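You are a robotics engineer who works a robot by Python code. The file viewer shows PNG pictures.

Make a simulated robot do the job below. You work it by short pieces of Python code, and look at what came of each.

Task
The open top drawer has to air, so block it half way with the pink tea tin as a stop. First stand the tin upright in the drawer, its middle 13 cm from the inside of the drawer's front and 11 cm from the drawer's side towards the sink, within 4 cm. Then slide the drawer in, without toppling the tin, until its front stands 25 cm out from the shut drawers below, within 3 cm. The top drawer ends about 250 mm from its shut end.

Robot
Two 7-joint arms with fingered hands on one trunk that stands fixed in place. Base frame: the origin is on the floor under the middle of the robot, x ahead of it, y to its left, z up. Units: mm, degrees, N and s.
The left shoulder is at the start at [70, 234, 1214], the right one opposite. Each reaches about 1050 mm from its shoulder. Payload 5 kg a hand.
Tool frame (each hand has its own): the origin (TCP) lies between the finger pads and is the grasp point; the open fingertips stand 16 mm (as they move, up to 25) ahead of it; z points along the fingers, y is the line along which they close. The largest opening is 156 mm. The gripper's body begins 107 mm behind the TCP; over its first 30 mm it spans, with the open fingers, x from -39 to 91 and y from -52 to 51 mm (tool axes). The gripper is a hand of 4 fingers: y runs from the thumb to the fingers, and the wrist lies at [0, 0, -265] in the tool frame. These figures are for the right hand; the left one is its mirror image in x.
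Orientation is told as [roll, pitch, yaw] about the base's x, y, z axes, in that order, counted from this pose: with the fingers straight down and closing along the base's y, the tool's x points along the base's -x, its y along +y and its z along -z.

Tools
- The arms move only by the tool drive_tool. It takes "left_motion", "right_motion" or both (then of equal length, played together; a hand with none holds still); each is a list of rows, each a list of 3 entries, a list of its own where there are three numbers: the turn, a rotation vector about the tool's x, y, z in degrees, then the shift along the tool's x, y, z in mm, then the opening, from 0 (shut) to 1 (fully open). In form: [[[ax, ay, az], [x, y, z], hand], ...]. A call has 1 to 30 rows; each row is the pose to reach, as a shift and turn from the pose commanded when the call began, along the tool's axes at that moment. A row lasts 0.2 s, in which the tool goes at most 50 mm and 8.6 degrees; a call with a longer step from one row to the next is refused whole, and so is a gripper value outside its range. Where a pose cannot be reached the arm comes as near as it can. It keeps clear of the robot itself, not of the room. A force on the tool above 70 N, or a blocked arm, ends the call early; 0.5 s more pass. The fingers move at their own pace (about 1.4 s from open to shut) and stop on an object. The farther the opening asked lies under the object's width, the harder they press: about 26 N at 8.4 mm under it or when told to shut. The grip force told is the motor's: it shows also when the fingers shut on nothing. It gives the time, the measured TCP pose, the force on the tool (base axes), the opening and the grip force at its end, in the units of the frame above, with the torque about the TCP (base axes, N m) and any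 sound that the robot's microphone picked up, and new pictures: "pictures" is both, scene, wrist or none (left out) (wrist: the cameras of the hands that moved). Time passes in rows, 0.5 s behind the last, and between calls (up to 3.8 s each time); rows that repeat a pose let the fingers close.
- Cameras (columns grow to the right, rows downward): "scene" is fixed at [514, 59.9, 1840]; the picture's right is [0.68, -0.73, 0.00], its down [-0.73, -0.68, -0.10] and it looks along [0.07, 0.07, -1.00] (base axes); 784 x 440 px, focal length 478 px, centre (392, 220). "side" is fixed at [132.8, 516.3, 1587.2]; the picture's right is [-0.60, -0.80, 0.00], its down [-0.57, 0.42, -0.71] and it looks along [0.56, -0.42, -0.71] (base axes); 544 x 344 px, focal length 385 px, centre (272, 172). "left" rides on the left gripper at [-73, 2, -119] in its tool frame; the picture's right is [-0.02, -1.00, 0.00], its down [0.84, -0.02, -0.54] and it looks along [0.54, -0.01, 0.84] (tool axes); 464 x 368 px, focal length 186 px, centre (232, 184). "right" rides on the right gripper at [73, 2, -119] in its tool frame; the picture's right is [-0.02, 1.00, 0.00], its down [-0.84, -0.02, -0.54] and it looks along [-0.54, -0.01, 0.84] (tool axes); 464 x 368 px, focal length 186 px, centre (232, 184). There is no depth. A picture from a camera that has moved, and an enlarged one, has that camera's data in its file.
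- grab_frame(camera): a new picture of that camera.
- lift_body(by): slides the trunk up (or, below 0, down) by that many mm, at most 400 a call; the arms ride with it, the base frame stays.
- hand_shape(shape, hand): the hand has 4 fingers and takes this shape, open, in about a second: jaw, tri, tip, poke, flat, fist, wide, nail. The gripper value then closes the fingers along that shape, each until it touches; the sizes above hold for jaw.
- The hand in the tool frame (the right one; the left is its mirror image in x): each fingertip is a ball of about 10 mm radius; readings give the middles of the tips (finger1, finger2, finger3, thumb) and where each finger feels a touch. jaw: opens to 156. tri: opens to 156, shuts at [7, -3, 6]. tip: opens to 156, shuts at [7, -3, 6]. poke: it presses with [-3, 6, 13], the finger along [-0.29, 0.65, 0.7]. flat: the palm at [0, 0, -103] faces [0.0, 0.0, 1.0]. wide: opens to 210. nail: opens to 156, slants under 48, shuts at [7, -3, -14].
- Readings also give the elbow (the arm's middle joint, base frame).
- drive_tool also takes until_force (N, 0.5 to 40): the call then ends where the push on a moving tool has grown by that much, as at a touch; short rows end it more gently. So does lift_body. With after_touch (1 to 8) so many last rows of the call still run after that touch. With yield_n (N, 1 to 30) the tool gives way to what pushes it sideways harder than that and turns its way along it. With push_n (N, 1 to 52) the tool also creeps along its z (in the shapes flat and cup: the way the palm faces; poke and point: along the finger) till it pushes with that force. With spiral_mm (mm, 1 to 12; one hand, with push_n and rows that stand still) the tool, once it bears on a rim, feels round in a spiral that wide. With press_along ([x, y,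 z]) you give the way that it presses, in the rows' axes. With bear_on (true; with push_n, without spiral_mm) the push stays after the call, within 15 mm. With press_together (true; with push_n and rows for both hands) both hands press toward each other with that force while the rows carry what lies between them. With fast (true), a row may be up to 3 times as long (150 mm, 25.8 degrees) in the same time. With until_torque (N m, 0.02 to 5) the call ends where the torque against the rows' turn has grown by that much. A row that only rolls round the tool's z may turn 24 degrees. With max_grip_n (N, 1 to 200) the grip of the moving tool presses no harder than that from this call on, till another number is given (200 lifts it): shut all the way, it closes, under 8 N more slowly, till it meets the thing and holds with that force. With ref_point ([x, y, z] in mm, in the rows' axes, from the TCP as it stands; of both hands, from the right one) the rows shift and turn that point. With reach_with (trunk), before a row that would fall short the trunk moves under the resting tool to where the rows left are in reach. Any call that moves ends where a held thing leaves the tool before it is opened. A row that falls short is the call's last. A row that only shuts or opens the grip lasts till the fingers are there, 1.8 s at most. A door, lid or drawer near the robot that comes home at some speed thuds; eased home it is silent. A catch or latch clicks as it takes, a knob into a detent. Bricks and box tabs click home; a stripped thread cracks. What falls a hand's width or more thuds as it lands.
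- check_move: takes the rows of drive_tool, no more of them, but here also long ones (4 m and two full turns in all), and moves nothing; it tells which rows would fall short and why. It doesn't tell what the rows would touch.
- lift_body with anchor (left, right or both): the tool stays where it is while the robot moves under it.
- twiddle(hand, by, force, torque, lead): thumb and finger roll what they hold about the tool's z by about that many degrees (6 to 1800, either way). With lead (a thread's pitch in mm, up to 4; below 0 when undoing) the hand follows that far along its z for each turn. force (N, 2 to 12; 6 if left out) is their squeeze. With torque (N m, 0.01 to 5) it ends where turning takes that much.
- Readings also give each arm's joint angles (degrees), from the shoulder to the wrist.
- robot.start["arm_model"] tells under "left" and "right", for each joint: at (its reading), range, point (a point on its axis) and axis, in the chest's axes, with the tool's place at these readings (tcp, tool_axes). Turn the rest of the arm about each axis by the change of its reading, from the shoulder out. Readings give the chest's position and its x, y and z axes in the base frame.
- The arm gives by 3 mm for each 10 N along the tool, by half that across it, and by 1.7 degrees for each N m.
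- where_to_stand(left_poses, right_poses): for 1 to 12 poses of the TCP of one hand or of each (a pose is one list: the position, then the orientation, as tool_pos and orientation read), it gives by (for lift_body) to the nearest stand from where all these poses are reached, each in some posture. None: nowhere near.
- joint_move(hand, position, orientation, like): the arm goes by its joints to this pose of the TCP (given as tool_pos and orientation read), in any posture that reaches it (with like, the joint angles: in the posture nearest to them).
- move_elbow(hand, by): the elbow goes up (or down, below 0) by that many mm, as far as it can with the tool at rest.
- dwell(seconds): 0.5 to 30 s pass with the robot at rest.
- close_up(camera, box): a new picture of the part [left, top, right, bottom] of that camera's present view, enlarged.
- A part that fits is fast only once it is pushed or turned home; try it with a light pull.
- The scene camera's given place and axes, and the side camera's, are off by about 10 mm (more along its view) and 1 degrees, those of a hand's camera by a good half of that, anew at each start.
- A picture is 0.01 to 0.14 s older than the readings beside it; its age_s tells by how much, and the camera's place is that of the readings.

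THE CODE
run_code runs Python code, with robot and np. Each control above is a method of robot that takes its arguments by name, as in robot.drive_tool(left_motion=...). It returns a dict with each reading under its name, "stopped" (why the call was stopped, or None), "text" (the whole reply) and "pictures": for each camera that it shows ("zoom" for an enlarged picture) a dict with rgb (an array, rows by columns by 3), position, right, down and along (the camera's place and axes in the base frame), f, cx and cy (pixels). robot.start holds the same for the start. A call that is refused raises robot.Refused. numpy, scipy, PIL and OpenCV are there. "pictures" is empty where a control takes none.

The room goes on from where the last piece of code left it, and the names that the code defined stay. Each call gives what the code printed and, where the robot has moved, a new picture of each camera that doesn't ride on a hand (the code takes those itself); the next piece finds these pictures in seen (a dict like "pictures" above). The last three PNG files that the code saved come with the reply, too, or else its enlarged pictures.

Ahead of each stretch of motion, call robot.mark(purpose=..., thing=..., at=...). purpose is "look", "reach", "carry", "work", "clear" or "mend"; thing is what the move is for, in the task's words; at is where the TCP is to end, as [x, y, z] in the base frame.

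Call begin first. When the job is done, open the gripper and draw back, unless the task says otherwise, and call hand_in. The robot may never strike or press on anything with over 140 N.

Request:
begin()

```text
The code runs in /workdir/runs/start0.
t: 0.0
left_tool_pos: [554.0, 490.6, 1163.0]
left_orientation: [0.1, 0.0, 0.1]
left_force: [-0.7, 0.6, 0.5]
left_ft_torque: [0.03, 0.0, 0.0]
left_finger_gap: 156.1
left_gripper_force: 0.0
left_shape: jaw
left_fingertips: [[-22.2, 87.7, 5.9], [21.5, 88.2, 6.4], [21.7, -88.3, 6.1], [-21.8, -88.5, 6.8]]
left_joint angles: [104.6, 76.6, -79.3, 82.6, -89.8, 115.2, -83.7]
left_elbow: [178.7, 569.3, 1249.9]
right_tool_pos: [609.8, -87.7, 1133.4]
right_orientation: [0.0, 0.0, 0.0]
right_force: [-1.3, 0.7, 0.3]
right_ft_torque: [-0.03, 0.0, 0.02]
right_finger_gap: 155.9
right_gripper_force: 0.1
right_shape: jaw
right_fingertips: [[22.1, 86.8, 5.8], [-22.9, 87.2, 6.0], [-22.4, -87.0, 6.6], [21.5, -87.2, 6.0]]
right_joint angles: [87.6, 34.3, -63.3, 102.5, 93.8, -115.2, -21.4]
right_elbow: [377.5, -409.6, 1215.2]
trunk travel left (down, up): [-600.0, 340.0]
chest position: [0.7, -1.5, 1214.4]
chest axes: [[1.0, 0.0002, -0.0002], [-0.0002, 1.0, -0.0002], [0.0002, 0.0002, 1.0]]
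at 0 s; pictures: scene, side
```

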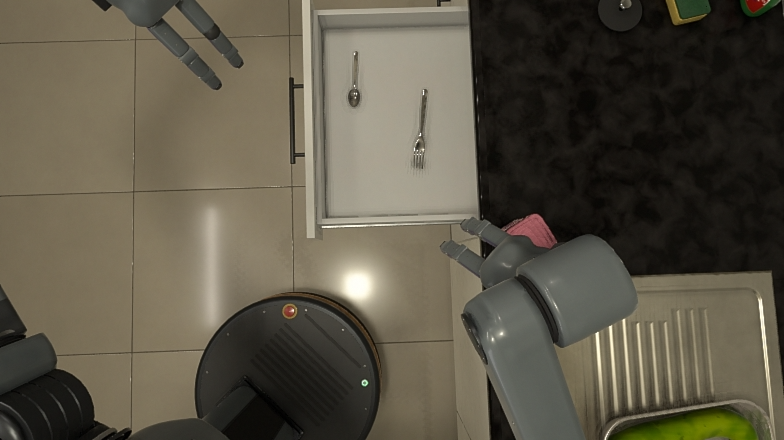

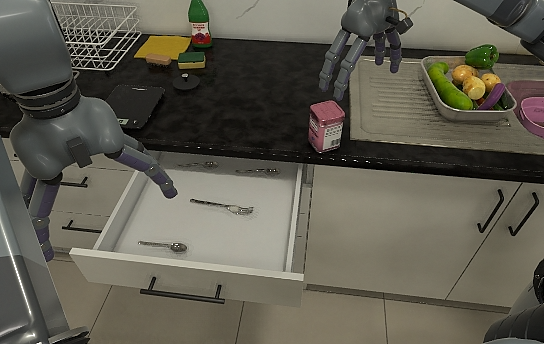

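```python
from PIL import Image
import json
print({k:(v if k not in('pictures',) else list(v)) for k,v in robot.start.items()})
def save(p,name,sc=1):
    im=Image.fromarray(p['rgb'])
    if sc!=1: im=im.resize((im.width*sc,im.height*sc),Image.LANCZOS)
    im.save(name)
P={}
for c in ['scene','side','left','right']:
    r=robot.grab_frame(camera=c)
    P[c]=r['pictures'][c]
    print(c,{k:v for k,v in P[c].items() if k!='rgb'})
save(P['side'],'side.png',3);save(P['left'],'left.png',2);save(P['right'],'right.png',2)
```

```text
{'stopped': None, 'text': 't: 0.0\nleft_tool_pos: [554.0, 490.6, 1163.0]\nleft_orientation: [0.1, 0.0, 0.1]\nleft_force: [-0.7, 0.6, 0.5]\nleft_ft_torque: [0.03, 0.0, 0.0]\nleft_finger_gap: 156.1\nleft_gripper_force: 0.0\nleft_shape: jaw\nleft_fingertips: [[-22.2, 87.7, 5.9], [21.5, 88.2, 6.4], [21.7, -88.3, 6.1], [-21.8, -88.5, 6.8]]\nleft_joint angles: [104.6, 76.6, -79.3, 82.6, -89.8, 115.2, -83.7]\nleft_elbow: [178.7, 569.3, 1249.9]\nright_tool_pos: [609.8, -87.7, 1133.4]\nright_orientation: [0.0, 0.0, 0.0]\nright_force: [-1.3, 0.7, 0.3]\nright_ft_torque: [-0.03, 0.0, 0.02]\nright_finger_gap: 155.9\nright_gripper_force: 0.1\nright_shape: jaw\nright_fingertips: [[22.1, 86.8, 5.8], [-22.9, 87.2, 6.0], [-22.4, -87.0, 6.6], [21.5, -87.2, 6.0]]\nright_joint angles: [87.6, 34.3, -63.3, 102.5, 93.8, -115.2, -21.4]\nright_elbow: [377.5, -409.6, 1215.2]\ntrunk travel left (down, up): [-600.0, 340.0]\nchest position: [0.7, -1.5, 1214.4]\nchest axes: [[1.0, 0.0002, -0.0002], [-0.0002, 1.0, -0.0002], [0.0002, 0.0002, 1.0]]', 't': 0.0, 'left_tool_pos': [554.0, 490.6, 1163.0], 'left_orientation': [0.1, 0.0, 0.1], 'left_force': [-0.7, 0.6, 0.5], 'left_ft_torque': [0.03, 0.0, 0.0], 'left_finger_gap': 156.1, 'left_gripper_force': 0.0, 'left_shape': 'jaw', 'left_fingertips':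 [[-22.2, 87.7, 5.9], [21.5, 88.2, 6.4], [21.7, -88.3, 6.1], [-21.8, -88.5, 6.8]], 'left_joint angles': [104.6, 76.6, -79.3, 82.6, -89.8, 115.2, -83.7], 'left_elbow': [178.7, 569.3, 1249.9], 'right_tool_pos': [609.8, -87.7, 1133.4], 'right_orientation': [0.0, 0.0, 0.0], 'right_force': [-1.3, 0.7, 0.3], 'right_ft_torque': [-0.03, 0.0, 0.02], 'right_finger_gap': 155.9, 'right_gripper_force': 0.1, 'right_shape': 'jaw', 'right_fingertips': [[22.1, 86.8, 5.8], [-22.9, 87.2, 6.0], [-22.4, -87.0, 6.6], [21.5, -87.2, 6.0]], 'right_joint angles': [87.6, 34.3, -63.3, 102.5, 93.8, -115.2, -21.4], 'right_elbow': [377.5, -409.6, 1215.2], 'trunk travel left (down, up)': [-600.0, 340.0], 'chest position': [0.7, -1.5, 1214.4], 'chest axes': [[1.0, 0.0002, -0.0002], [-0.0002, 1.0, -0.0002], [0.0002, 0.0002, 1.0]], 'pictures': ['scene', 'right', 'left', 'side'], 'arm_model': {'left': {'at': [104.63, 76.63, -79.29, 82.58, -89.79, 115.16, -83.67], 'range': [[-66.0, 170.0], [-23.0, 147.0], [-147.0, 147.0], [2.0, 144.0], [-164.0, 164.0], [-115.0, 115.0], [-172.0, 172.0]], 'point': [[69.8, 156.8, 0.1], [69.8, 233.4, 0.1], [93.4, 336.0, 6.3], [177.3, 567.8, 34.6], [302.5, 586.9, 92.2], [553.5, 490.8, 214.4], [553.5, 490.8, 159.4]], 'axis': [[0.0, -1.0, -0.0002], [-0.2528, -0.0002, 0.9675], [-0.2238, -0.9729, -0.0586], [0.4233, -0.0428, -0.905], [-0.8995, 0.0998, -0.4254], [0.1101, 0.9939, 0.0004], [-0.0003, -0.0004, 1.0]], 'slides': [False, False, False, False, False, False, False], 'tcp': [553.6, 490.9, -50.2], 'tool_axes': [[-1.0, -0.0001, -0.0003], [-0.0001, 1.0, 0.0004], [0.0003, 0.0004, -1.0]]}, 'right': {'at': [87.65, 34.28, -63.32, 102.49, 93.75, -115.17, -21.44], 'range': [[-66.0, 170.0], [-23.0, 147.0], [-147.0, 147.0], [2.0, 144.0], [-164.0, 164.0], [-115.0, 115.0], [-172.0, 172.0]],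 'point': [[69.8, -157.2, 0.1], [69.8, -233.8, 0.1], [156.8, -293.2, -3.5], [377.0, -407.5, 2.2], [451.9, -306.4, 61.7], [610.0, -89.0, 184.0], [610.0, -89.0, 129.0]], 'axis': [[0.0, -1.0, -0.0002], [-0.0409, 0.0002, -0.9992], [0.8256, -0.5633, -0.0339], [-0.2162, -0.3712, 0.903], [0.3304, 0.8425, 0.4254], [0.9309, -0.3652, 0.0003], [0.0004, 0.0, -1.0]], 'slides': [False, False, False, False, False, False, False], 'tcp': [610.1, -89.0, -80.6], 'tool_axes': [[-1.0, -0.0003, -0.0004], [-0.0003, 1.0, 0.0], [0.0004, 0.0, -1.0]]}}}
scene {'position': array([ 514. ,   59.9, 1840. ]), 'right': array([ 0.6847, -0.7288,  0.    ]), 'down': array([-0.7254, -0.6815, -0.0966]), 'along': array([ 0.0704,  0.0662, -0.9953]), 'f': 477.5, 'cx': 392.0, 'cy': 220.0, 'age_s': 0.054}
side {'position': array([ 132.8,  516.3, 1587.2]), 'right': array([-0.5997, -0.8002,  0.    ]), 'down': array([-0.5669,  0.4249, -0.7058]), 'along': array([ 0.5648, -0.4233, -0.7085]), 'f': 384.9, 'cx': 272.0, 'cy': 172.0, 'age_s': 0.096}
left {'position': array([ 627.7,  493.8, 1282.1]), 'right': array([ 2.480e-02, -9.997e-01, -7.000e-04]), 'down': array([-0.8388, -0.0213,  0.5441]), 'along': array([-0.5439, -0.0128, -0.8391]), 'f': 186.3, 'cx': 232.0, 'cy': 184.0, 'age_s': 0.027}
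right {'position': array([ 536.6,  -86.8, 1251.5]), 'right': array([2.260e-02, 9.997e-01, 5.000e-04]), 'down': array([ 0.839 , -0.0193,  0.5438]), 'along': array([ 0.5437, -0.0119, -0.8392]), 'f': 186.3, 'cx': 232.0, 'cy': 184.0, 'age_s': 0.043}
at 0 s; pictures: side.png, left.png, right.png
```

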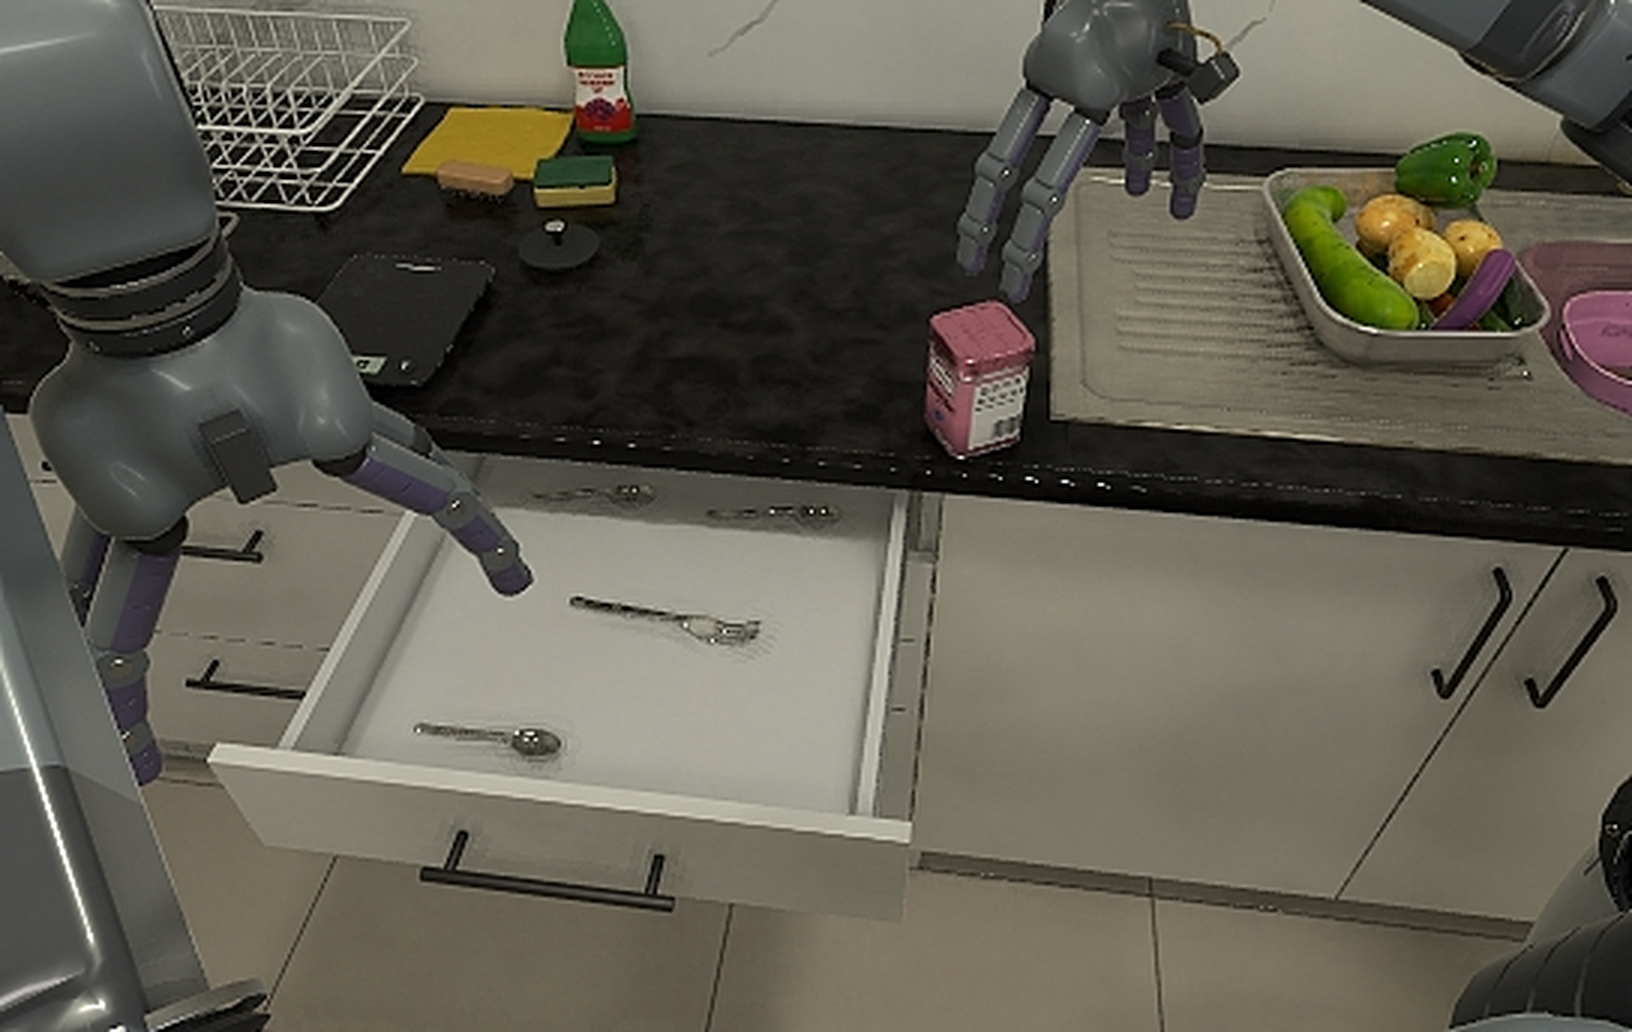

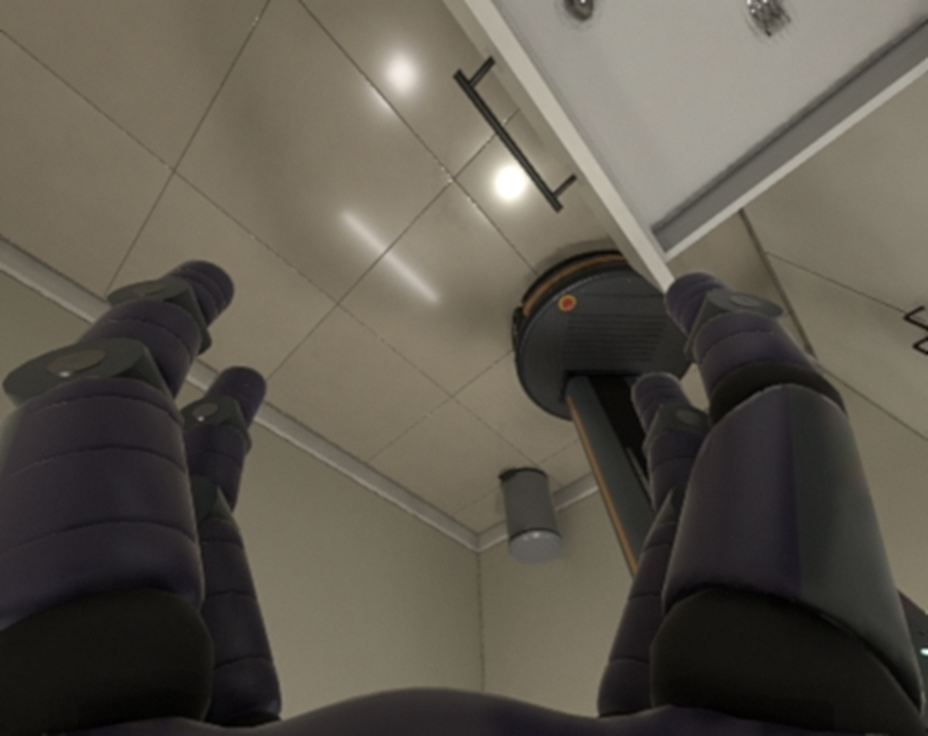

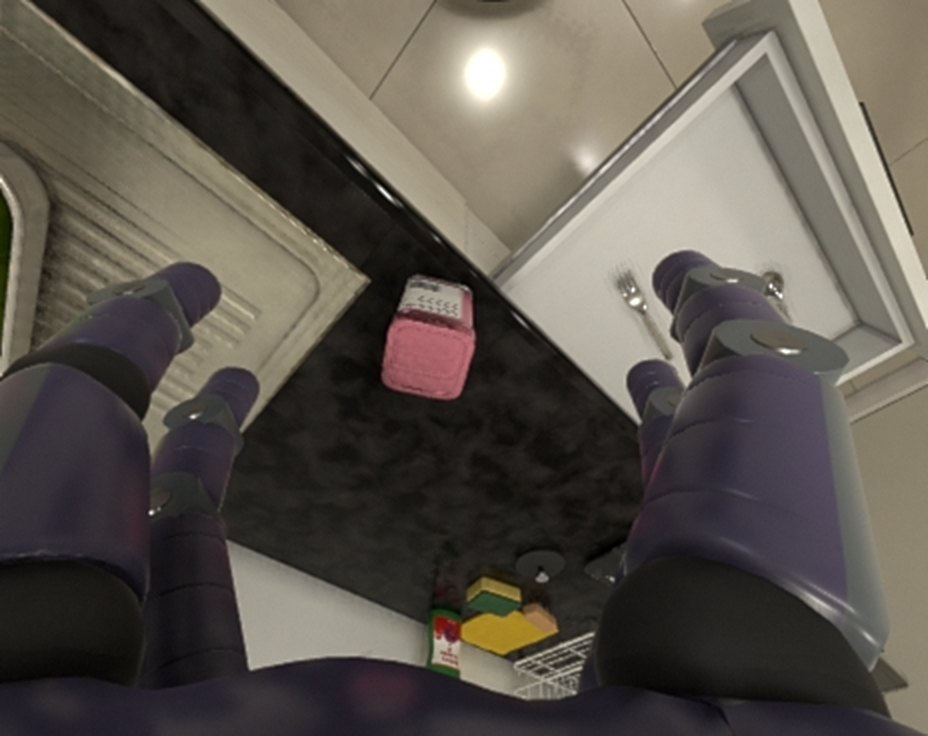

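```python
def cu(cam,box,name):
    r=robot.close_up(camera=cam,box=box)
    p=list(r['pictures'].values())[0]
    save(p,name)
    print(name,p['rgb'].shape,{k:v for k,v in p.items() if k in('f','cx','cy')})
    return p
Z={}
Z['s1']=cu('scene',[270,130,570,300],'s1.png')
Z['s2']=cu('scene',[270,0,570,170],'s2.png')
Z['r1']=cu('right',[160,110,280,220],'r1.png')
```

```text
s1.png (440, 784, 3) {'f': 1236.0, 'cx': 319.5, 'cy': 232.9}
s2.png (440, 784, 3) {'f': 1236.0, 'cx': 319.5, 'cy': 569.4}
r1.png (368, 464, 3) {'f': 623.4, 'cx': 272.1, 'cy': 247.6}
at 0 s; pictures: s1.png, s2.png, r1.png
```

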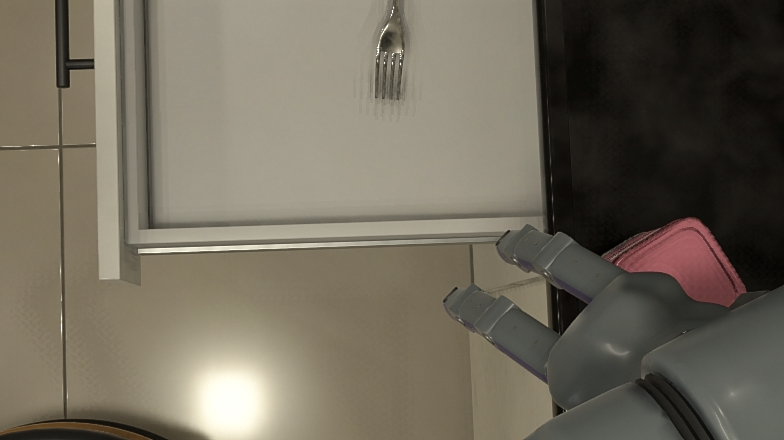

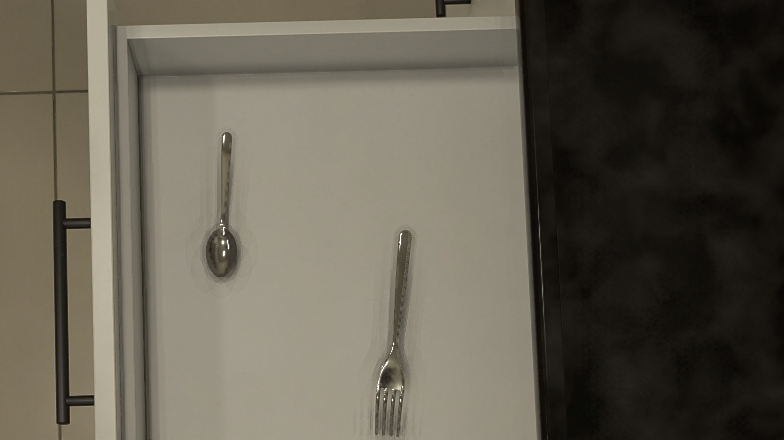

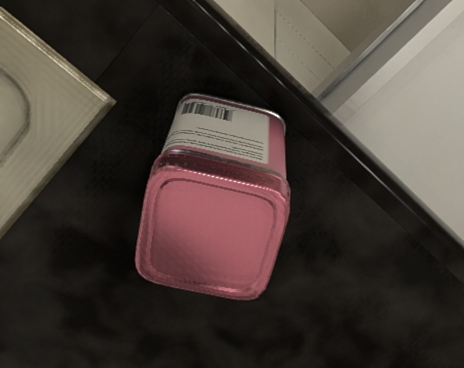

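```python
Z['d1']=cu('side',[230,140,350,320],'d1.png')
Z['d2']=cu('side',[50,200,230,320],'d2.png')
Z['d3']=cu('side',[280,85,390,170],'d3.png')
```

```text
d1.png (344, 544, 3) {'f': 735.6, 'cx': 237.6, 'cy': 61.2}
d2.png (344, 544, 3) {'f': 1103.4, 'cx': 650.4, 'cy': -80.3}
d3.png (344, 544, 3) {'f': 1557.8, 'cx': 17.0, 'cy': 352.1}
at 0 s; pictures: d1.png, d2.png, d3.png
```

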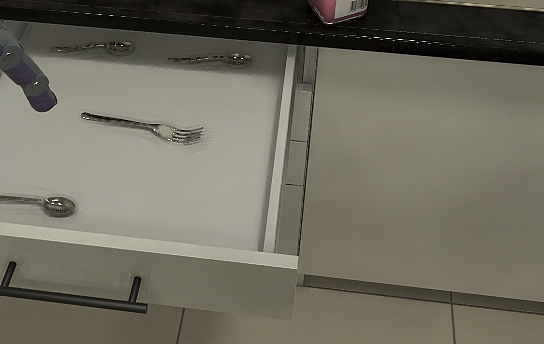

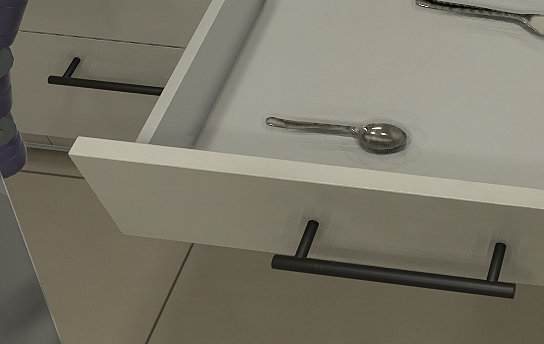

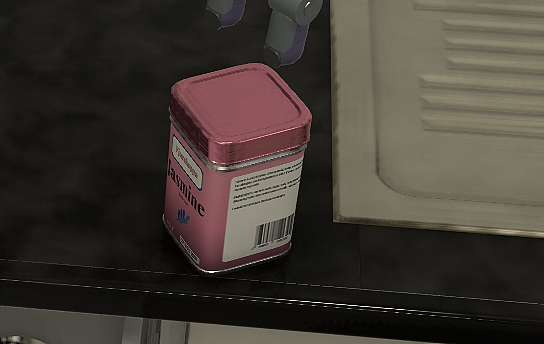

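```python
Z['r2']=cu('right',[330,0,464,110],'r2.png')
Z['l1']=cu('left',[210,0,400,160],'l1.png')
Z['r3']=cu('right',[350,110,464,220],'r3.png')
```

```text
r2.png (368, 464, 3) {'f': 623.4, 'cx': -312.1, 'cy': 615.6}
l1.png (368, 464, 3) {'f': 428.6, 'cx': 64.1, 'cy': 423.2}
r3.png (368, 464, 3) {'f': 623.4, 'cx': -312.1, 'cy': 247.6}
at 0 s; pictures: r2.png, l1.png, r3.png
```

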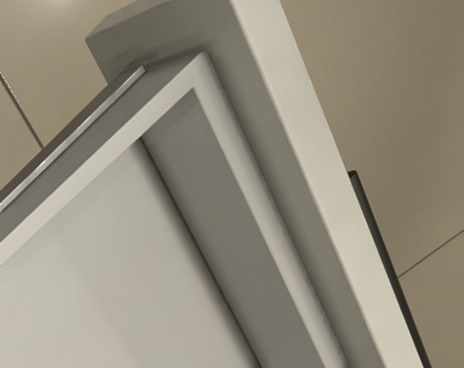

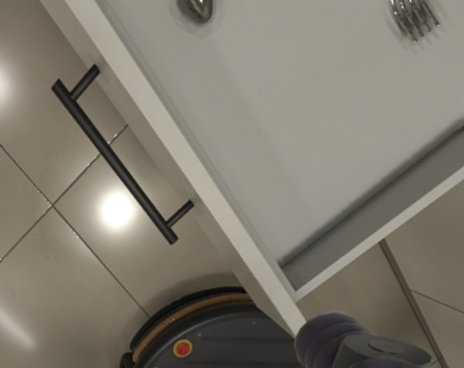

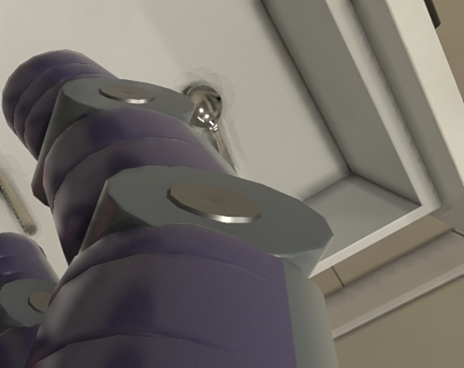

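```python
from scipy.spatial.transform import Rotation as R
from scipy.optimize import least_squares
camof={'s':'scene','d':'side','r':'right','l':'left'}
def ray(p,uv):
    d=p['right']*(uv[0]-p['cx'])/p['f']+p['down']*(uv[1]-p['cy'])/p['f']+p['along']
    return np.array(p['position'],float),d/np.linalg.norm(d)
def tri(obs):
    A=np.zeros((3,3));b=np.zeros(3)
    rs=[ray(Z[k],uv) for k,uv in obs]
    for o,d in rs:
        M=np.eye(3)-np.outer(d,d);A+=M;b+=M@o
    x=np.linalg.solve(A,b)
    return x,[round(float(np.linalg.norm(np.cross(x-o,d))),1) for o,d in rs]
def onz(p,uv,z):
    o,d=ray(p,uv);return o+d*(z-o[2])/d[2]
OB={
'inner_top':[('s1',(138,230)),('r2',(193,88)),('l1',(296,292))],
'inner_floor':[('r2',(141,137)),('l1',(281,268))],
'far_inner_top':[('s2',(128,39)),('r3',(421,206))],
'far_inner_floor':[('s2',(140,76)),('r3',(351,172))],
'h_far':[('s2',(59,201)),('d2',(272,262)),('l1',(56,83))],
'h_near':[('s2',(63,423)),('d2',(515,291)),('l1',(174,241)),('r2',(353,172))],
'f_out':[('s1',(99,279)),('d1',(297,268))],
'f_in':[('s1',(120,279)),('d1',(298,256))],
'fork_end':[('s2',(405,230)),('d1',(82,115)),('r3',(33,233))],
'spoon_end':[('s2',(227,132)),('d2',(266,122))],
'spoon_bowl':[('s2',(223,252)),('d2',(382,137)),('r3',(203,100))],
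'sink':[('d3',(334,221)),('r1',(116,101))],
'tin_a':[('d3',(173,87)),('r1',(259,298))],
'tin_b':[('d3',(259,64)),('r1',(137,270))],
'tin_c':[('d3',(309,115)),('r1',(157,169))],
'tin_d':[('d3',(217,143)),('r1',(287,195))],
}
for k,o in OB.items():
    x,e=tri(o);print(k,x.round(1),e)
```

```text
inner_top [485.2 227.4 774.2] [19.5, 13.2, 10.2]
inner_floor [503.3 218.9 724.3] [1.9, 1.9]
far_inner_top [838.4 607.  731.1] [4.1, 4.1]
far_inner_floor [840.3 609.  654.9] [3.7, 3.7]
h_far [667.2 508.8 777.6] [14.9, 14.9, 10.5]
h_near [530.1 366.4 749.1] [23.1, 11.3, 7.8, 12.8]
f_out [429.2 223.1 852.1] [8.9, 8.9]
f_in [440.7 211.4 849.5] [8.7, 8.7]
fork_end [879.8 271.9 713.5] [23.5, 11.5, 13.8]
spoon_end [816.9 458.9 748.5] [14.4, 14.4]
spoon_bowl [743.5 380.2 720.5] [22.8, 12.0, 14.0]
sink [ 683.  -190.7  851.3] [6.0, 6.0]
tin_a [769.6 -98.6 956.8] [5.3, 5.3]
tin_b [ 753.7 -168.7  953.2] [8.8, 8.8]
tin_c [ 681.8 -145.3  964.5] [8.0, 8.0]
tin_d [700.9 -79.8 958.9] [7.3, 7.3]
at 0 s; pictures: none, as the robot has not moved
```

```python
Z['s3']=cu('scene',[150,20,280,100],'s3.png')
Z['s4']=cu('scene',[430,200,570,280],'s4.png')
Z['d4']=cu('side',[305,20,425,110],'d4.png')
S=robot.start
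def Rtool(ori):
    return R.from_euler('xyz',ori,degrees=True).as_matrix()@np.diag([-1.,1,-1])
def proj(p,X):
    v=np.array(X)-p['position']
    return np.array([p['cx']+p['f']*(v@p['right'])/(v@p['along']),p['cy']+p['f']*(v@p['down'])/(v@p['along'])])
TIPS={}
for h in['left','right']:
    for i,t in enumerate(S[h+'_fingertips']):
        X=np.array(S[h+'_tool_pos'])+Rtool(S[h+'_orientation'])@np.array(t);TIPS[h[0]+str(i)]=X
        print(h,i,X.round(1),[ (k,proj(Z[k],X).round(0)) for k in ['s3','s4','d4','d1']],proj(P['side'],X).round(1),proj(P[h],X).round(1))
```

```text
s3.png (440, 784, 3) {'f': 2626.4, 'cx': 1365.5, 'cy': 1100.0}
s4.png (440, 784, 3) {'f': 2626.4, 'cx': -202.0, 'cy': 110.0}
d4.png (344, 544, 3) {'f': 1471.2, 'cx': -83.5, 'cy': 581.0}
left 0 [ 576.   578.3 1157.3] [('s3', array([ 139., -115.])), ('s4', array([-1428., -1105.])), ('d4', array([-961.,  800.])), ('d1', array([-201.,  170.]))] [ 42.3 229.2] [110.8 146.7]
left 1 [ 532.3  578.8 1156.8] [('s3', array([24., -4.])), ('s4', array([-1544.,  -994.])), ('d4', array([-929.,  884.])), ('d1', array([-185.,  213.]))] [ 50.9 251.3] [127.8 195.9]
left 2 [ 532.5  402.3 1156.7] [('s3', array([482., 426.])), ('s4', array([-1086.,  -564.])), ('d4', array([-461.,  654.])), ('d1', array([49., 98.]))] [173.3 191.1] [337.1 200.1]
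left 3 [ 576.   402.2 1156. ] [('s3', array([597., 313.])), ('s4', array([-970., -677.])), ('d4', array([-508.,  592.])), ('d1', array([25., 67.]))] [160.9 174.9] [356.7 152. ]
right 0 [ 5.8770e+02 -9.0000e-01  1.1276e+03] [('s3', array([1716., 1310.])), ('s4', array([148., 320.])), ('d4', array([175., 300.])), ('d1', array([367., -79.]))] [339.7  98.4] [355.9 146.7]
right 1 [ 6.3270e+02 -5.0000e-01  1.1274e+03] [('s3', array([1827., 1188.])), ('s4', array([259., 198.])), ('d4', array([119., 263.])), ('d1', array([339., -98.]))] [325.   88.9] [338.  197.8]
right 2 [ 632.2 -174.7 1126.8] [('s3', array([2307., 1635.])), ('s4', array([740., 645.])), ('d4', array([330., 170.])), ('d1', array([ 445., -144.]))] [380.3  64.4] [130.7 200.7]
right 3 [ 588.3 -174.9 1127.4] [('s3', array([2200., 1757.])), ('s4', array([632., 767.])), ('d4', array([387., 199.])), ('d1', array([ 473., -130.]))] [395.1  72. ] [110.5 152.7]
at 0 s; pictures: s3.png, s4.png, d4.png
```

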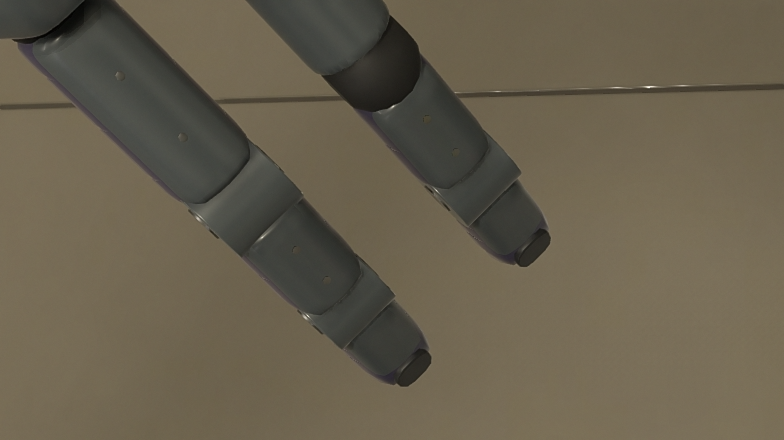

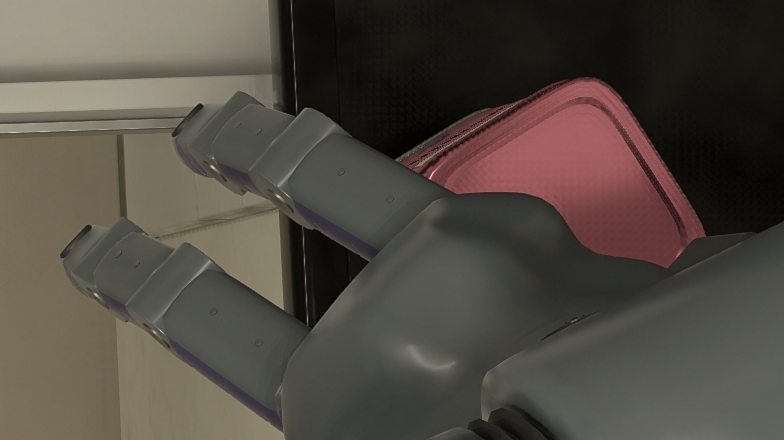

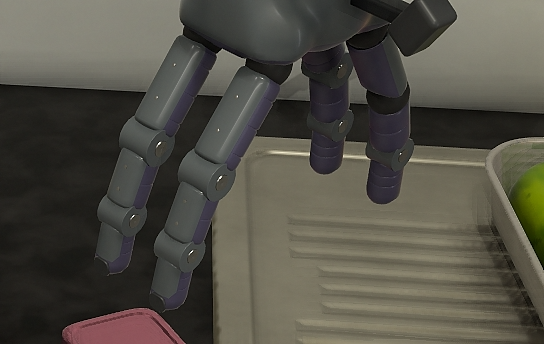

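```python
for c,k in [('scene','s0'),('side','d0'),('right','r0'),('left','l0')]: Z[k]=P[c]
KN=[('s3',(398,354),'l2'),('s3',(518,235),'l3'),('s4',(97,260),'r0'),('s4',(208,138),'r1'),
('d4',(168,293),'r0'),('d4',(112,258),'r1'),('d4',(326,160),'r2'),('d4',(383,189),'r3'),('d1',(43,98),'l2'),
('r0',(343,142),'r0'),('r0',(327.5,193),'r1'),('r0',(116,196),'r2'),('r0',(93.5,147),'r3'),
('l0',(101,146),'l0'),('l0',(120,196),'l1'),('l0',(328.5,199),'l2'),('l0',(348,151),'l3')]
cams=['scene','side','right','left']
def corr(p,e):
    # e in camera axes: 3 shift, 3 rot(deg)
    M=np.array([p['right'],p['down'],p['along']]).T
    M2=M@R.from_rotvec(np.radians(e[3:])).as_matrix()
    q=dict(p);q['position']=np.array(p['position'])+M@e[:3];q['right'],q['down'],q['along']=M2.T
    return q
def BA(OB,KN,extra=None):
    names=list(OB)
    x0=np.concatenate([np.zeros(24)]+[tri(OB[n])[0] for n in names])
    def f(x,pr=False):
        E={c:x[6*i:6*i+6] for i,c in enumerate(cams)}
        X={n:x[24+3*i:27+3*i] for i,n in enumerate(names)}
        res=[]
        for c in cams:
            s=1 if c in('scene','side') else .6
            res+=list(E[c][:3]/(np.array([8,8,14])*s))+list(E[c][3:]/(0.8*s))
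        for n in names:
            for k,uv in OB[n]:
                p=corr(Z[k],E[camof[k[0]]]);r=(proj(p,X[n])-uv);sg=max(1.5,0.0016*p['f'])*(2 if n.startswith('tin') else 1)
                res+=list(r/sg)
                if pr:print(n,k,r.round(1))
        for k,uv,n in KN:
            p=corr(Z[k],E[camof[k[0]]]);r=proj(p,TIPS[n])-uv
            dist=np.linalg.norm(TIPS[n]-p['position'])
            res+=list(r/(2.0*p['f']/dist))
            if pr:print('tip',n,k,r.round(1))
        if extra: res+=extra(X)
        return np.array(res)
    s=least_squares(f,x0,loss='soft_l1')
    f(s.x,True)
    E={c:s.x[6*i:6*i+6] for i,c in enumerate(cams)}
    X={n:s.x[24+3*i:27+3*i] for i,n in enumerate(names)}
    return E,X
def ex(X):
    z=lambda a,b,s=1:(X[a][2]-X[b][2])/s
    return [z('inner_top','far_inner_top'),z('inner_floor','far_inner_floor'),z('h_far','h_near'),z('f_out','f_in'),
     z('tin_a','tin_b',2),z('tin_a','tin_c',2),z('tin_a','tin_d',2),
     *((X['inner_top']-X['inner_floor'])[:2]/1.5),*((X['far_inner_top']-X['far_inner_floor'])[:2]/1.5),
     (X['fork_end'][2]-X['inner_floor'][2]-4)/3,(X['spoon_end'][2]-X['inner_floor'][2]-4)/3]
E,X=BA(OB,KN,ex)
for c in E:print(c,E[c].round(2))
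for n in X:print(n,X[n].round(1))
```

```text
inner_top s1 [ 3.4 -3.3]
inner_top r2 [1.2 0. ]
inner_top l1 [ 0.7 -0.3]
inner_floor r2 [-15.9  -8.8]
inner_floor l1 [-4.4 -1.4]
far_inner_top s2 [0.6 0.1]
far_inner_top r3 [-0.8 -0.6]
far_inner_floor s2 [-0.5 -0.5]
far_inner_floor r3 [0.8 0.2]
h_far s2 [ 0.2 -0.1]
h_far d2 [ 0.2 -0.5]
h_far l1 [-0.5  0.3]
h_near s2 [-0.3  0.1]
h_near d2 [-1.3  1. ]
h_near l1 [1.7 3. ]
h_near r2 [-0.2  0.7]
f_out s1 [ 0.4 -0.1]
f_out d1 [0.  0.4]
f_in s1 [-0.4 -0.4]
f_in d1 [ 0.4 -0.3]
fork_end s2 [0.9 0.7]
fork_end d1 [-0.2 -0.5]
fork_end r3 [ 0.8 -0.1]
spoon_end s2 [-1.1  0.4]
spoon_end d2 [-0.2 -1.2]
spoon_bowl s2 [-1.4  1.3]
spoon_bowl d2 [0.5 0.8]
spoon_bowl r3 [0.  4.3]
sink d3 [-1.  -0.4]
sink r1 [-0.2 -0.3]
tin_a d3 [-1.3  0.1]
tin_a r1 [-0.3 -0.3]
tin_b d3 [6.2 1.1]
tin_b r1 [0.8 1.1]
tin_c d3 [2.2 3.2]
tin_c r1 [0.1 0.8]
tin_d d3 [2.9 1.4]
tin_d r1 [0.4 0.8]
tip l2 s3 [-0.2 -2.1]
tip l3 s3 [-1.7  1. ]
tip r0 s4 [-0.1  3.9]
tip r1 s4 [0.7 1.7]
tip r0 d4 [ 1.4 -0.8]
tip r1 d4 [ 0.1 -1.2]
tip r2 d4 [-1.7  0. ]
tip r3 d4 [-1.6 -0.7]
tip l2 d1 [1.2 1.1]
tip r0 r0 [ 0.3 -1.1]
tip r1 r0 [-0.5  0.6]
tip r2 r0 [0.9 0. ]
tip r3 r0 [ 0.2 -0.4]
tip l0 l0 [ 0.2 -0.6]
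tip l1 l0 [-0.2 -1.3]
tip l2 l0 [0.9 0.6]
tip l3 l0 [0.1 0.5]
scene [ 4.25  7.57 12.26 -0.65  0.9   0.19]
side [ 3.8   2.39  6.15  0.1  -0.12  0.79]
right [10.85  3.03  2.25 -0.29 -0.16 -0.13]
left [ 6.43 -0.57  0.25 -0.46  0.05 -0.19]
inner_top [489.7 215.3 783.5]
inner_floor [502.7 216.7 720.9]
far_inner_top [816.1 542.  784.2]
far_inner_floor [816.2 540.3 720.4]
h_far [674.2 498.1 751.7]
h_near [531.4 356.1 751.8]
f_out [436.3 205.4 818.1]
f_in [447.7 193.6 818. ]
fork_end [875.9 259.2 723.2]
spoon_end [830.7 443.6 722.9]
spoon_bowl [743.7 366.7 727.2]
sink [ 683.3 -184.1  852.6]
tin_a [761.2 -89.6 966.8]
tin_b [ 741.3 -156.7  966.5]
tin_c [ 678.7 -138.   967. ]
tin_d [695.1 -72.4 966.7]
at 0 s; pictures: none, as the robot has not moved
```

```python
Z['d5']=cu('side',[275,150,345,240],'d5.png')
Z['r4']=cu('right',[180,60,290,160],'r4.png')
Z['l2']=cu('left',[350,80,464,200],'l2.png')
```

```text
d5.png (344, 544, 3) {'f': 1471.2, 'cx': 126.8, 'cy': 84.1}
r4.png (368, 464, 3) {'f': 685.8, 'cx': 221.0, 'cy': 456.3}
l2.png (368, 464, 3) {'f': 571.5, 'cx': -247.5, 'cy': 318.9}
at 0 s; pictures: d5.png, r4.png, l2.png
```

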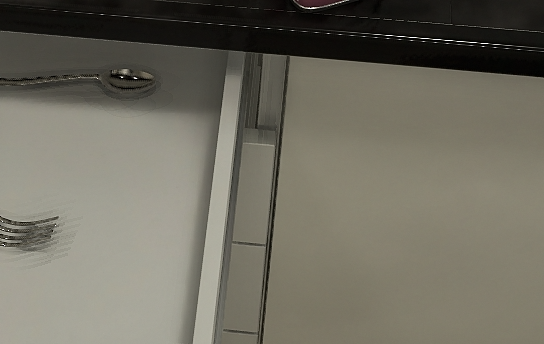

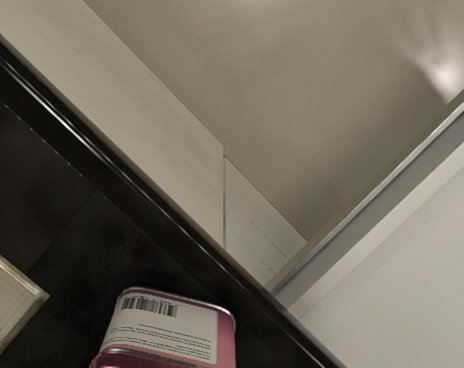

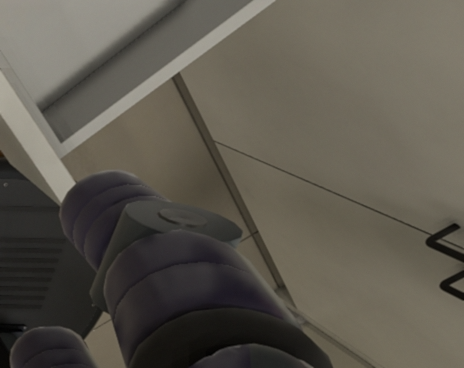

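```python
Z['d6']=cu('side',[290,150,544,330],'d6.png')
Z['s5']=cu('scene',[400,200,560,440],'s5.png')
Z['s6']=cu('scene',[400,0,520,60],'s6.png')
```

```text
d6.png (344, 544, 3) {'f': 735.6, 'cx': 24.2, 'cy': 42.0}
s5.png (440, 784, 3) {'f': 875.5, 'cx': 230.7, 'cy': 36.7}
s6.png (440, 784, 3) {'f': 3119.9, 'cx': -52.3, 'cy': 1437.3}
at 0 s; pictures: d6.png, s5.png, s6.png
```

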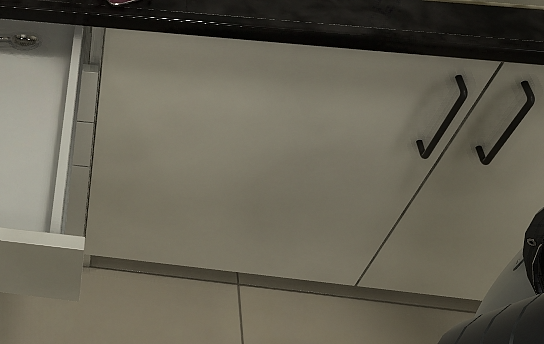

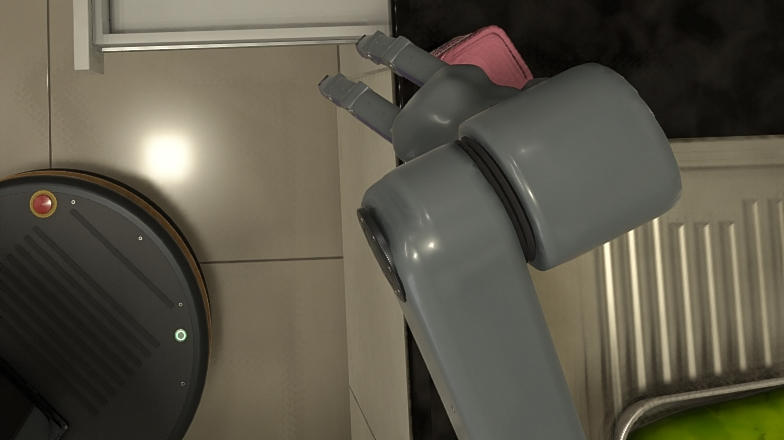

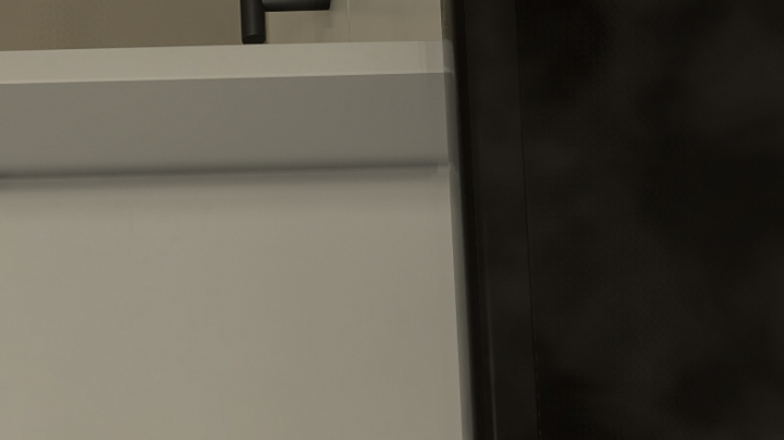

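```python
OB['inner_floor']=[('l1',(281,268)),('s1',(149,226))]
del OB['inner_floor']
OB['door_bl']=[('r4',(224,156)),('d6',(84,253))]
OB['door_mid']=[('l2',(215,141)),('d6',(356,286)),('s5',(349,386))]
OB['door_h']=[('d6',(420,142)),('l2',(456,228))]
a=np.radians(45);U=np.array([np.cos(a),-np.sin(a),0]);V=np.array([np.sin(a),np.cos(a),0])
def ex(X):
    z=lambda a,b,s=1:(X[a][2]-X[b][2])/s
    n=X['far_inner_top']-X['inner_top'];n=np.array([n[1],-n[0],0]);n/=np.linalg.norm(n)
    return [z('inner_top','far_inner_top'),z('h_far','h_near'),z('f_out','f_in'),z('door_bl','door_mid',2),
     z('tin_a','tin_b',2),z('tin_a','tin_c',2),z('tin_a','tin_d',2),
     *((X['far_inner_top']-X['far_inner_floor'])[:2]/1.5),(X['h_far']-X['h_near'])@n,(X['door_bl']-X['door_mid'])@n/2,(X['door_h']-X['door_mid'])@n/3,
     (X['fork_end'][2]-X['far_inner_floor'][2]-4)/3,(X['spoon_end'][2]-X['far_inner_floor'][2]-4)/3]
E,X=BA(OB,KN,ex)
for c in E:print(c,E[c].round(2))
for n in X:print(n,X[n].round(1),'u,v',round(X[n]@U,1),round(X[n]@V,1))
C=lambda k:corr(Z[k],E[camof[k[0]]])
def uvz(x):return np.array([x@U,x@V,x[2]]).round(1)
def W(u,v,z):return U*u+V*v+np.array([0,0,z])
def onv(p,uv,v):
    o,d=ray(p,uv);return o+d*(v-o@V)/(d@V)
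def onu(p,uv,u):
    o,d=ray(p,uv);return o+d*(u-o@U)/(d@U)
print('counter edge',[uvz(onz(C('s6'),q,850)) for q in[(443,10),(470,420)]],uvz(onz(C('s5'),(409,400),850)))
print('side wall inner top',[uvz(onz(C('s1'),q,784)) for q in[(140,230),(540,216)]])
print('tin base',[uvz(onz(C('d3'),q,850)) for q in[(207,275),(165,221),(291,254)]],[uvz(onz(C('r1'),q,850)) for q in[(186,95),(283,118)]])
print('2nd drawer top edge',uvz(onv(C('d5'),(274,145),X['f_out']@V)))
print('fork tines',uvz(onz(C('s2'),(389,436),725)))
```

```text
inner_top s1 [ 1.8 -2.4]
inner_top r2 [-0.1 -1. ]
inner_top l1 [-0.7 -0.2]
far_inner_top s2 [ 1.9 -0.2]
far_inner_top r3 [0.2 0.1]
far_inner_floor s2 [-0.3 -0.3]
far_inner_floor r3 [-0.3 -0.5]
h_far s2 [-0.7  0.4]
h_far d2 [ 1.1 -0.9]
h_far l1 [-0.9 -0.4]
h_near s2 [-1.5 -0.1]
h_near d2 [-1.2  0.2]
h_near l1 [0.6 2.3]
h_near r2 [-0.5  0.3]
f_out s1 [ 0.4 -0.1]
f_out d1 [0.  0.4]
f_in s1 [-0.4 -0.4]
f_in d1 [ 0.4 -0.3]
fork_end s2 [0.6 1.6]
fork_end d1 [-0.4  0.2]
fork_end r3 [0.5 0.5]
spoon_end s2 [-0.4  0.6]
spoon_end d2 [-0.4 -0.6]
spoon_bowl s2 [-1.7  1.5]
spoon_bowl d2 [0.4 0.7]
spoon_bowl r3 [-0.   4.8]
sink d3 [0.1 0. ]
sink r1 [0. 0.]
tin_a d3 [-0.6  0.4]
tin_a r1 [-0.2 -0.1]
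tin_b d3 [7.  1.5]
tin_b r1 [0.8 1.2]
tin_c d3 [2.6 3.5]
tin_c r1 [0.2 0.9]
tin_d d3 [3.2 1.7]
tin_d r1 [0.4 0.9]
door_bl r4 [-0.1 -2.4]
door_bl d6 [-4.4 -0.2]
door_mid l2 [0.1 0.5]
door_mid d6 [ 0.3 -0.1]
door_mid s5 [ 0.8 -0.8]
door_h d6 [0.3 0.3]
door_h l2 [ 0.2 -0.5]
tip l2 s3 [-0.1 -4.4]
tip l3 s3 [-1.  -1.1]
tip r0 s4 [-0.2  4.7]
tip r1 s4 [0.8 2.8]
tip r0 d4 [ 1.  -0.9]
tip r1 d4 [-0.4 -1.4]
tip r2 d4 [-2.2 -0.5]
tip r3 d4 [-1.9 -1.2]
tip l2 d1 [0.8 1.8]
tip r0 r0 [ 0.2 -2.3]
tip r1 r0 [-0.3 -0.1]
tip r2 r0 [0.8 0.2]
tip r3 r0 [-0.  -0.4]
tip l0 l0 [ 0.6 -0.6]
tip l1 l0 [ 0.1 -1.2]
tip l2 l0 [0.8 0.3]
tip l3 l0 [0.1 0.6]
scene [ 1.54  7.98 12.53 -0.61  1.12  0.1 ]
side [ 3.54  1.84  7.09  0.08 -0.08  0.85]
right [ 1.129e+01  4.100e+00  2.540e+00  1.000e-02 -3.000e-01  9.000e-02]
left [ 5.05 -0.89 -0.07 -0.61  0.41 -0.14]
inner_top [489.3 214.6 784.9] u,v 194.2 497.7
far_inner_top [817.3 540.4 784.8] u,v 195.8 960.1
far_inner_floor [817.6 540.5 717.5] u,v 196.0 960.3
h_far [673.8 496.8 753.1] u,v 125.1 827.7
h_near [531.7 355.6 753.2] u,v 124.6 627.4
f_out [437.2 204.7 816.8] u,v 164.4 453.8
f_in [448.5 192.8 816.7] u,v 180.8 453.5
fork_end [877.2 258.8 720.8] u,v 437.3 803.3
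spoon_end [832.4 443.2 720.7] u,v 275.3 902.0
spoon_bowl [744.3 366.  727. ] u,v 267.5 785.1
sink [ 681.7 -183.9  853.1] u,v 612.1 352.0
tin_a [760.4 -90.  966.6] u,v 601.4 474.1
tin_b [ 740.2 -157.   966.4] u,v 634.4 412.4
tin_c [ 678.  -138.1  966.8] u,v 577.1 381.8
tin_d [694.6 -72.7 966.6] u,v 542.5 439.8
door_bl [730.4 -79.7  75.6] u,v 572.8 460.1
door_mid [ 304.5 -501.2   75.4] u,v 569.7 -139.1
door_h [ 336.  -468.2  578.1] u,v 568.6 -93.5
counter edge [array([523. , 947.4, 850. ]), array([525.1, 808.3, 850. ])] [523.9  80.8 850. ]
side wall inner top [array([194.2, 495.8, 784. ]), array([533.7, 496.6, 784. ])]
tin base [array([546.8, 439.7, 850. ]), array([601.3, 472.5, 850. ]), array([576., 382., 850.])] [array([578.1, 383.4, 850. ]), array([545.3, 441.1, 850. ])]
2nd drawer top edge [1099.5  453.8  106. ]
fork tines [414.  612.4 725. ]
at 0 s; pictures: none, as the robot has not moved
```

```python
from scipy.spatial.transform import Slerp
from scipy.interpolate import PchipInterpolator
fb=onu(C('d1'),(292,320),164.4);print('front bottom',uvz(fb))
for z in(fb[2]-3,):print('2nd drawer top edge',uvz(onz(C('d5'),(262,144),z)),uvz(onz(C('d5'),(262,129),z)))
CMD={h:(np.array(S[h+'_tool_pos']),Rtool(S[h+'_orientation']),1.0) for h in['left','right']}
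def path(h,wps,n,ease=True,start=None):
    # wps: list of (pos,Rmat,open); smooth through them; returns absolute poses
    pts=[start or CMD[h]]+wps
    R0=pts[0][1]
    Y=np.array([np.r_[p,R.from_matrix(R0.T@M).as_rotvec(),g] for p,M,g in pts])
    d=np.linalg.norm(np.diff(Y[:,:3],axis=0),axis=1);da=np.degrees(np.linalg.norm(np.diff(Y[:,3:6],axis=0),axis=1))*50/8.6
    s=np.r_[0,np.cumsum(np.maximum(np.maximum(d,da),1e-3))];s/=s[-1]
    f=PchipInterpolator(s,Y)
    t=np.arange(1,n+1)/n
    if ease:
        tt=np.linspace(0,1,401);v=np.minimum(1,np.minimum(tt,1-tt)/0.22+0.08);c=np.r_[0,np.cumsum((v[1:]+v[:-1])/2)];t=np.interp(t,tt,c/c[-1])
    return [(y[:3],R0@R.from_rotvec(y[3:6]).as_matrix(),float(np.clip(y[6],0,1))) for y in f(t)]
def rows(h,poses):
    p0,R0,_=CMD[h]
    out=[[np.degrees(R.from_matrix(R0.T@M).as_rotvec()).round(3).tolist(),(R0.T@(p-p0)).round(2).tolist(),round(g,3)] for p,M,g in poses]
    return out
def steps(h,poses):
    q=[CMD[h]]+poses
    return max(np.linalg.norm(a[0]-b[0]) for a,b in zip(q,q[1:])).round(1),max(np.degrees(R.from_matrix(a[1].T@b[1]).magnitude()) for a,b in zip(q,q[1:])).round(1)
def drive(left=None,right=None,**kw):
    a={}
    if left:a['left_motion']=rows('left',left)
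    if right:a['right_motion']=rows('right',right)
    r=robot.drive_tool(**a,**kw)
    for h,ps in(('left',left),('right',right)):
        if ps:
            CMD[h]=ps[-1] if not r['stopped'] else (np.array(r[h+'_tool_pos']),Rtool(r[h+'_orientation']),ps[-1][2])
    print(r['text']);return r
TIN=np.array([718.3,-114.5,0]);Rg=Rtool([0,0,-15.5]);Rp=Rtool([0,0,-45])
zz=lambda p,z:np.array([p[0],p[1],z],float)
TGT=W(322,607,0);print('target',TGT)
plan=[(zz(TIN,1005),Rg,.8),(zz(TIN,925),Rg,.8),(zz(TIN,980),Rg,.8),(zz(TGT,960),Rp,.8),(zz(TGT,794),Rp,.8),(zz(TGT,900),Rp,.8)]
print(robot.check_move(right_motion=rows('right',plan))['text'])
def Rhandle(tilt,flip=1):
    t=np.radians(tilt);z=U*np.cos(t)+np.array([0,0,-np.sin(t)]);y=flip*(U*np.sin(t)+np.array([0,0,np.cos(t)]));return np.array([np.cross(y,z),y,z]).T
for tilt in(20,30,45):
  for flip in(1,-1):
    M=Rhandle(tilt,flip);H=W(125,728,753)
    print(tilt,flip,np.degrees(R.from_matrix(CMD['left'][1].T@M).magnitude()).round(0),robot.check_move(left_motion=rows('left',[(H-70*M[:,2],M,.3),(H,M,.3),(H+160*U,M,.3)]))['text'])
```

```text
front bottom [164.4 454.3 687.6]
2nd drawer top edge [563.3 464.6 684.6] [580.3 465.7 684.6]
target [656.90219972 201.52543264   0.        ]
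every row is in reach
right fingertips at the last pose, as now bent (base frame): [[703.0, 277.0, 894.0], [734.0, 246.0, 894.0], [611.0, 123.0, 894.0], [580.0, 154.0, 894.0]]
20 1 144.0 left hand would fall short: row 1, 2, 3 (row 1: joint 7 at its end (1 is at the shoulder); short by 158.0 mm and 59.0 degrees; another posture of the arm reaches the last pose; with reach_with the robot looks for a place from which the rows are in reach)
left fingertips at the last pose, as now bent (base frame): [[725.0, 272.0, 835.0], [757.0, 303.0, 835.0], [714.0, 346.0, 669.0], [683.0, 315.0, 669.0]]
20 -1 82.0 every row is in reach
left fingertips at the last pose, as now bent (base frame): [[714.0, 346.0, 669.0], [683.0, 315.0, 669.0], [725.0, 272.0, 835.0], [757.0, 303.0, 835.0]]
30 1 141.0 left hand would fall short: row 1, 2, 3 (row 1: joint 7 at its end (1 is at the shoulder); short by 147.0 mm and 56.0 degrees; another posture of the arm reaches the last pose; with reach_with the robot looks for a place from which the rows are in reach)
left fingertips at the last pose, as now bent (base frame): [[735.0, 263.0, 827.0], [766.0, 294.0, 827.0], [704.0, 356.0, 675.0], [673.0, 325.0, 675.0]]
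30 -1 74.0 every row is in reach
left fingertips at the last pose, as now bent (base frame): [[704.0, 356.0, 675.0], [673.0, 325.0, 675.0], [735.0, 263.0, 827.0], [766.0, 294.0, 827.0]]
45 1 139.0 left hand would fall short: row 1, 2, 3 (row 1: joint 7 at its end (1 is at the shoulder); short by 134.0 mm and 51.0 degrees; another posture of the arm reaches the last pose; with reach_with the robot looks for a place from which the rows are in reach)
left fingertips at the last pose, as now bent (base frame): [[747.0, 250.0, 812.0], [778.0, 281.0, 812.0], [690.0, 369.0, 688.0], [659.0, 338.0, 688.0]]
45 -1 63.0 every row is in reach
left fingertips at the last pose, as now bent (base frame): [[690.0, 369.0, 688.0], [659.0, 338.0, 688.0], [747.0, 250.0, 812.0], [778.0, 281.0, 812.0]]
at 0 s; pictures: scene, side
```

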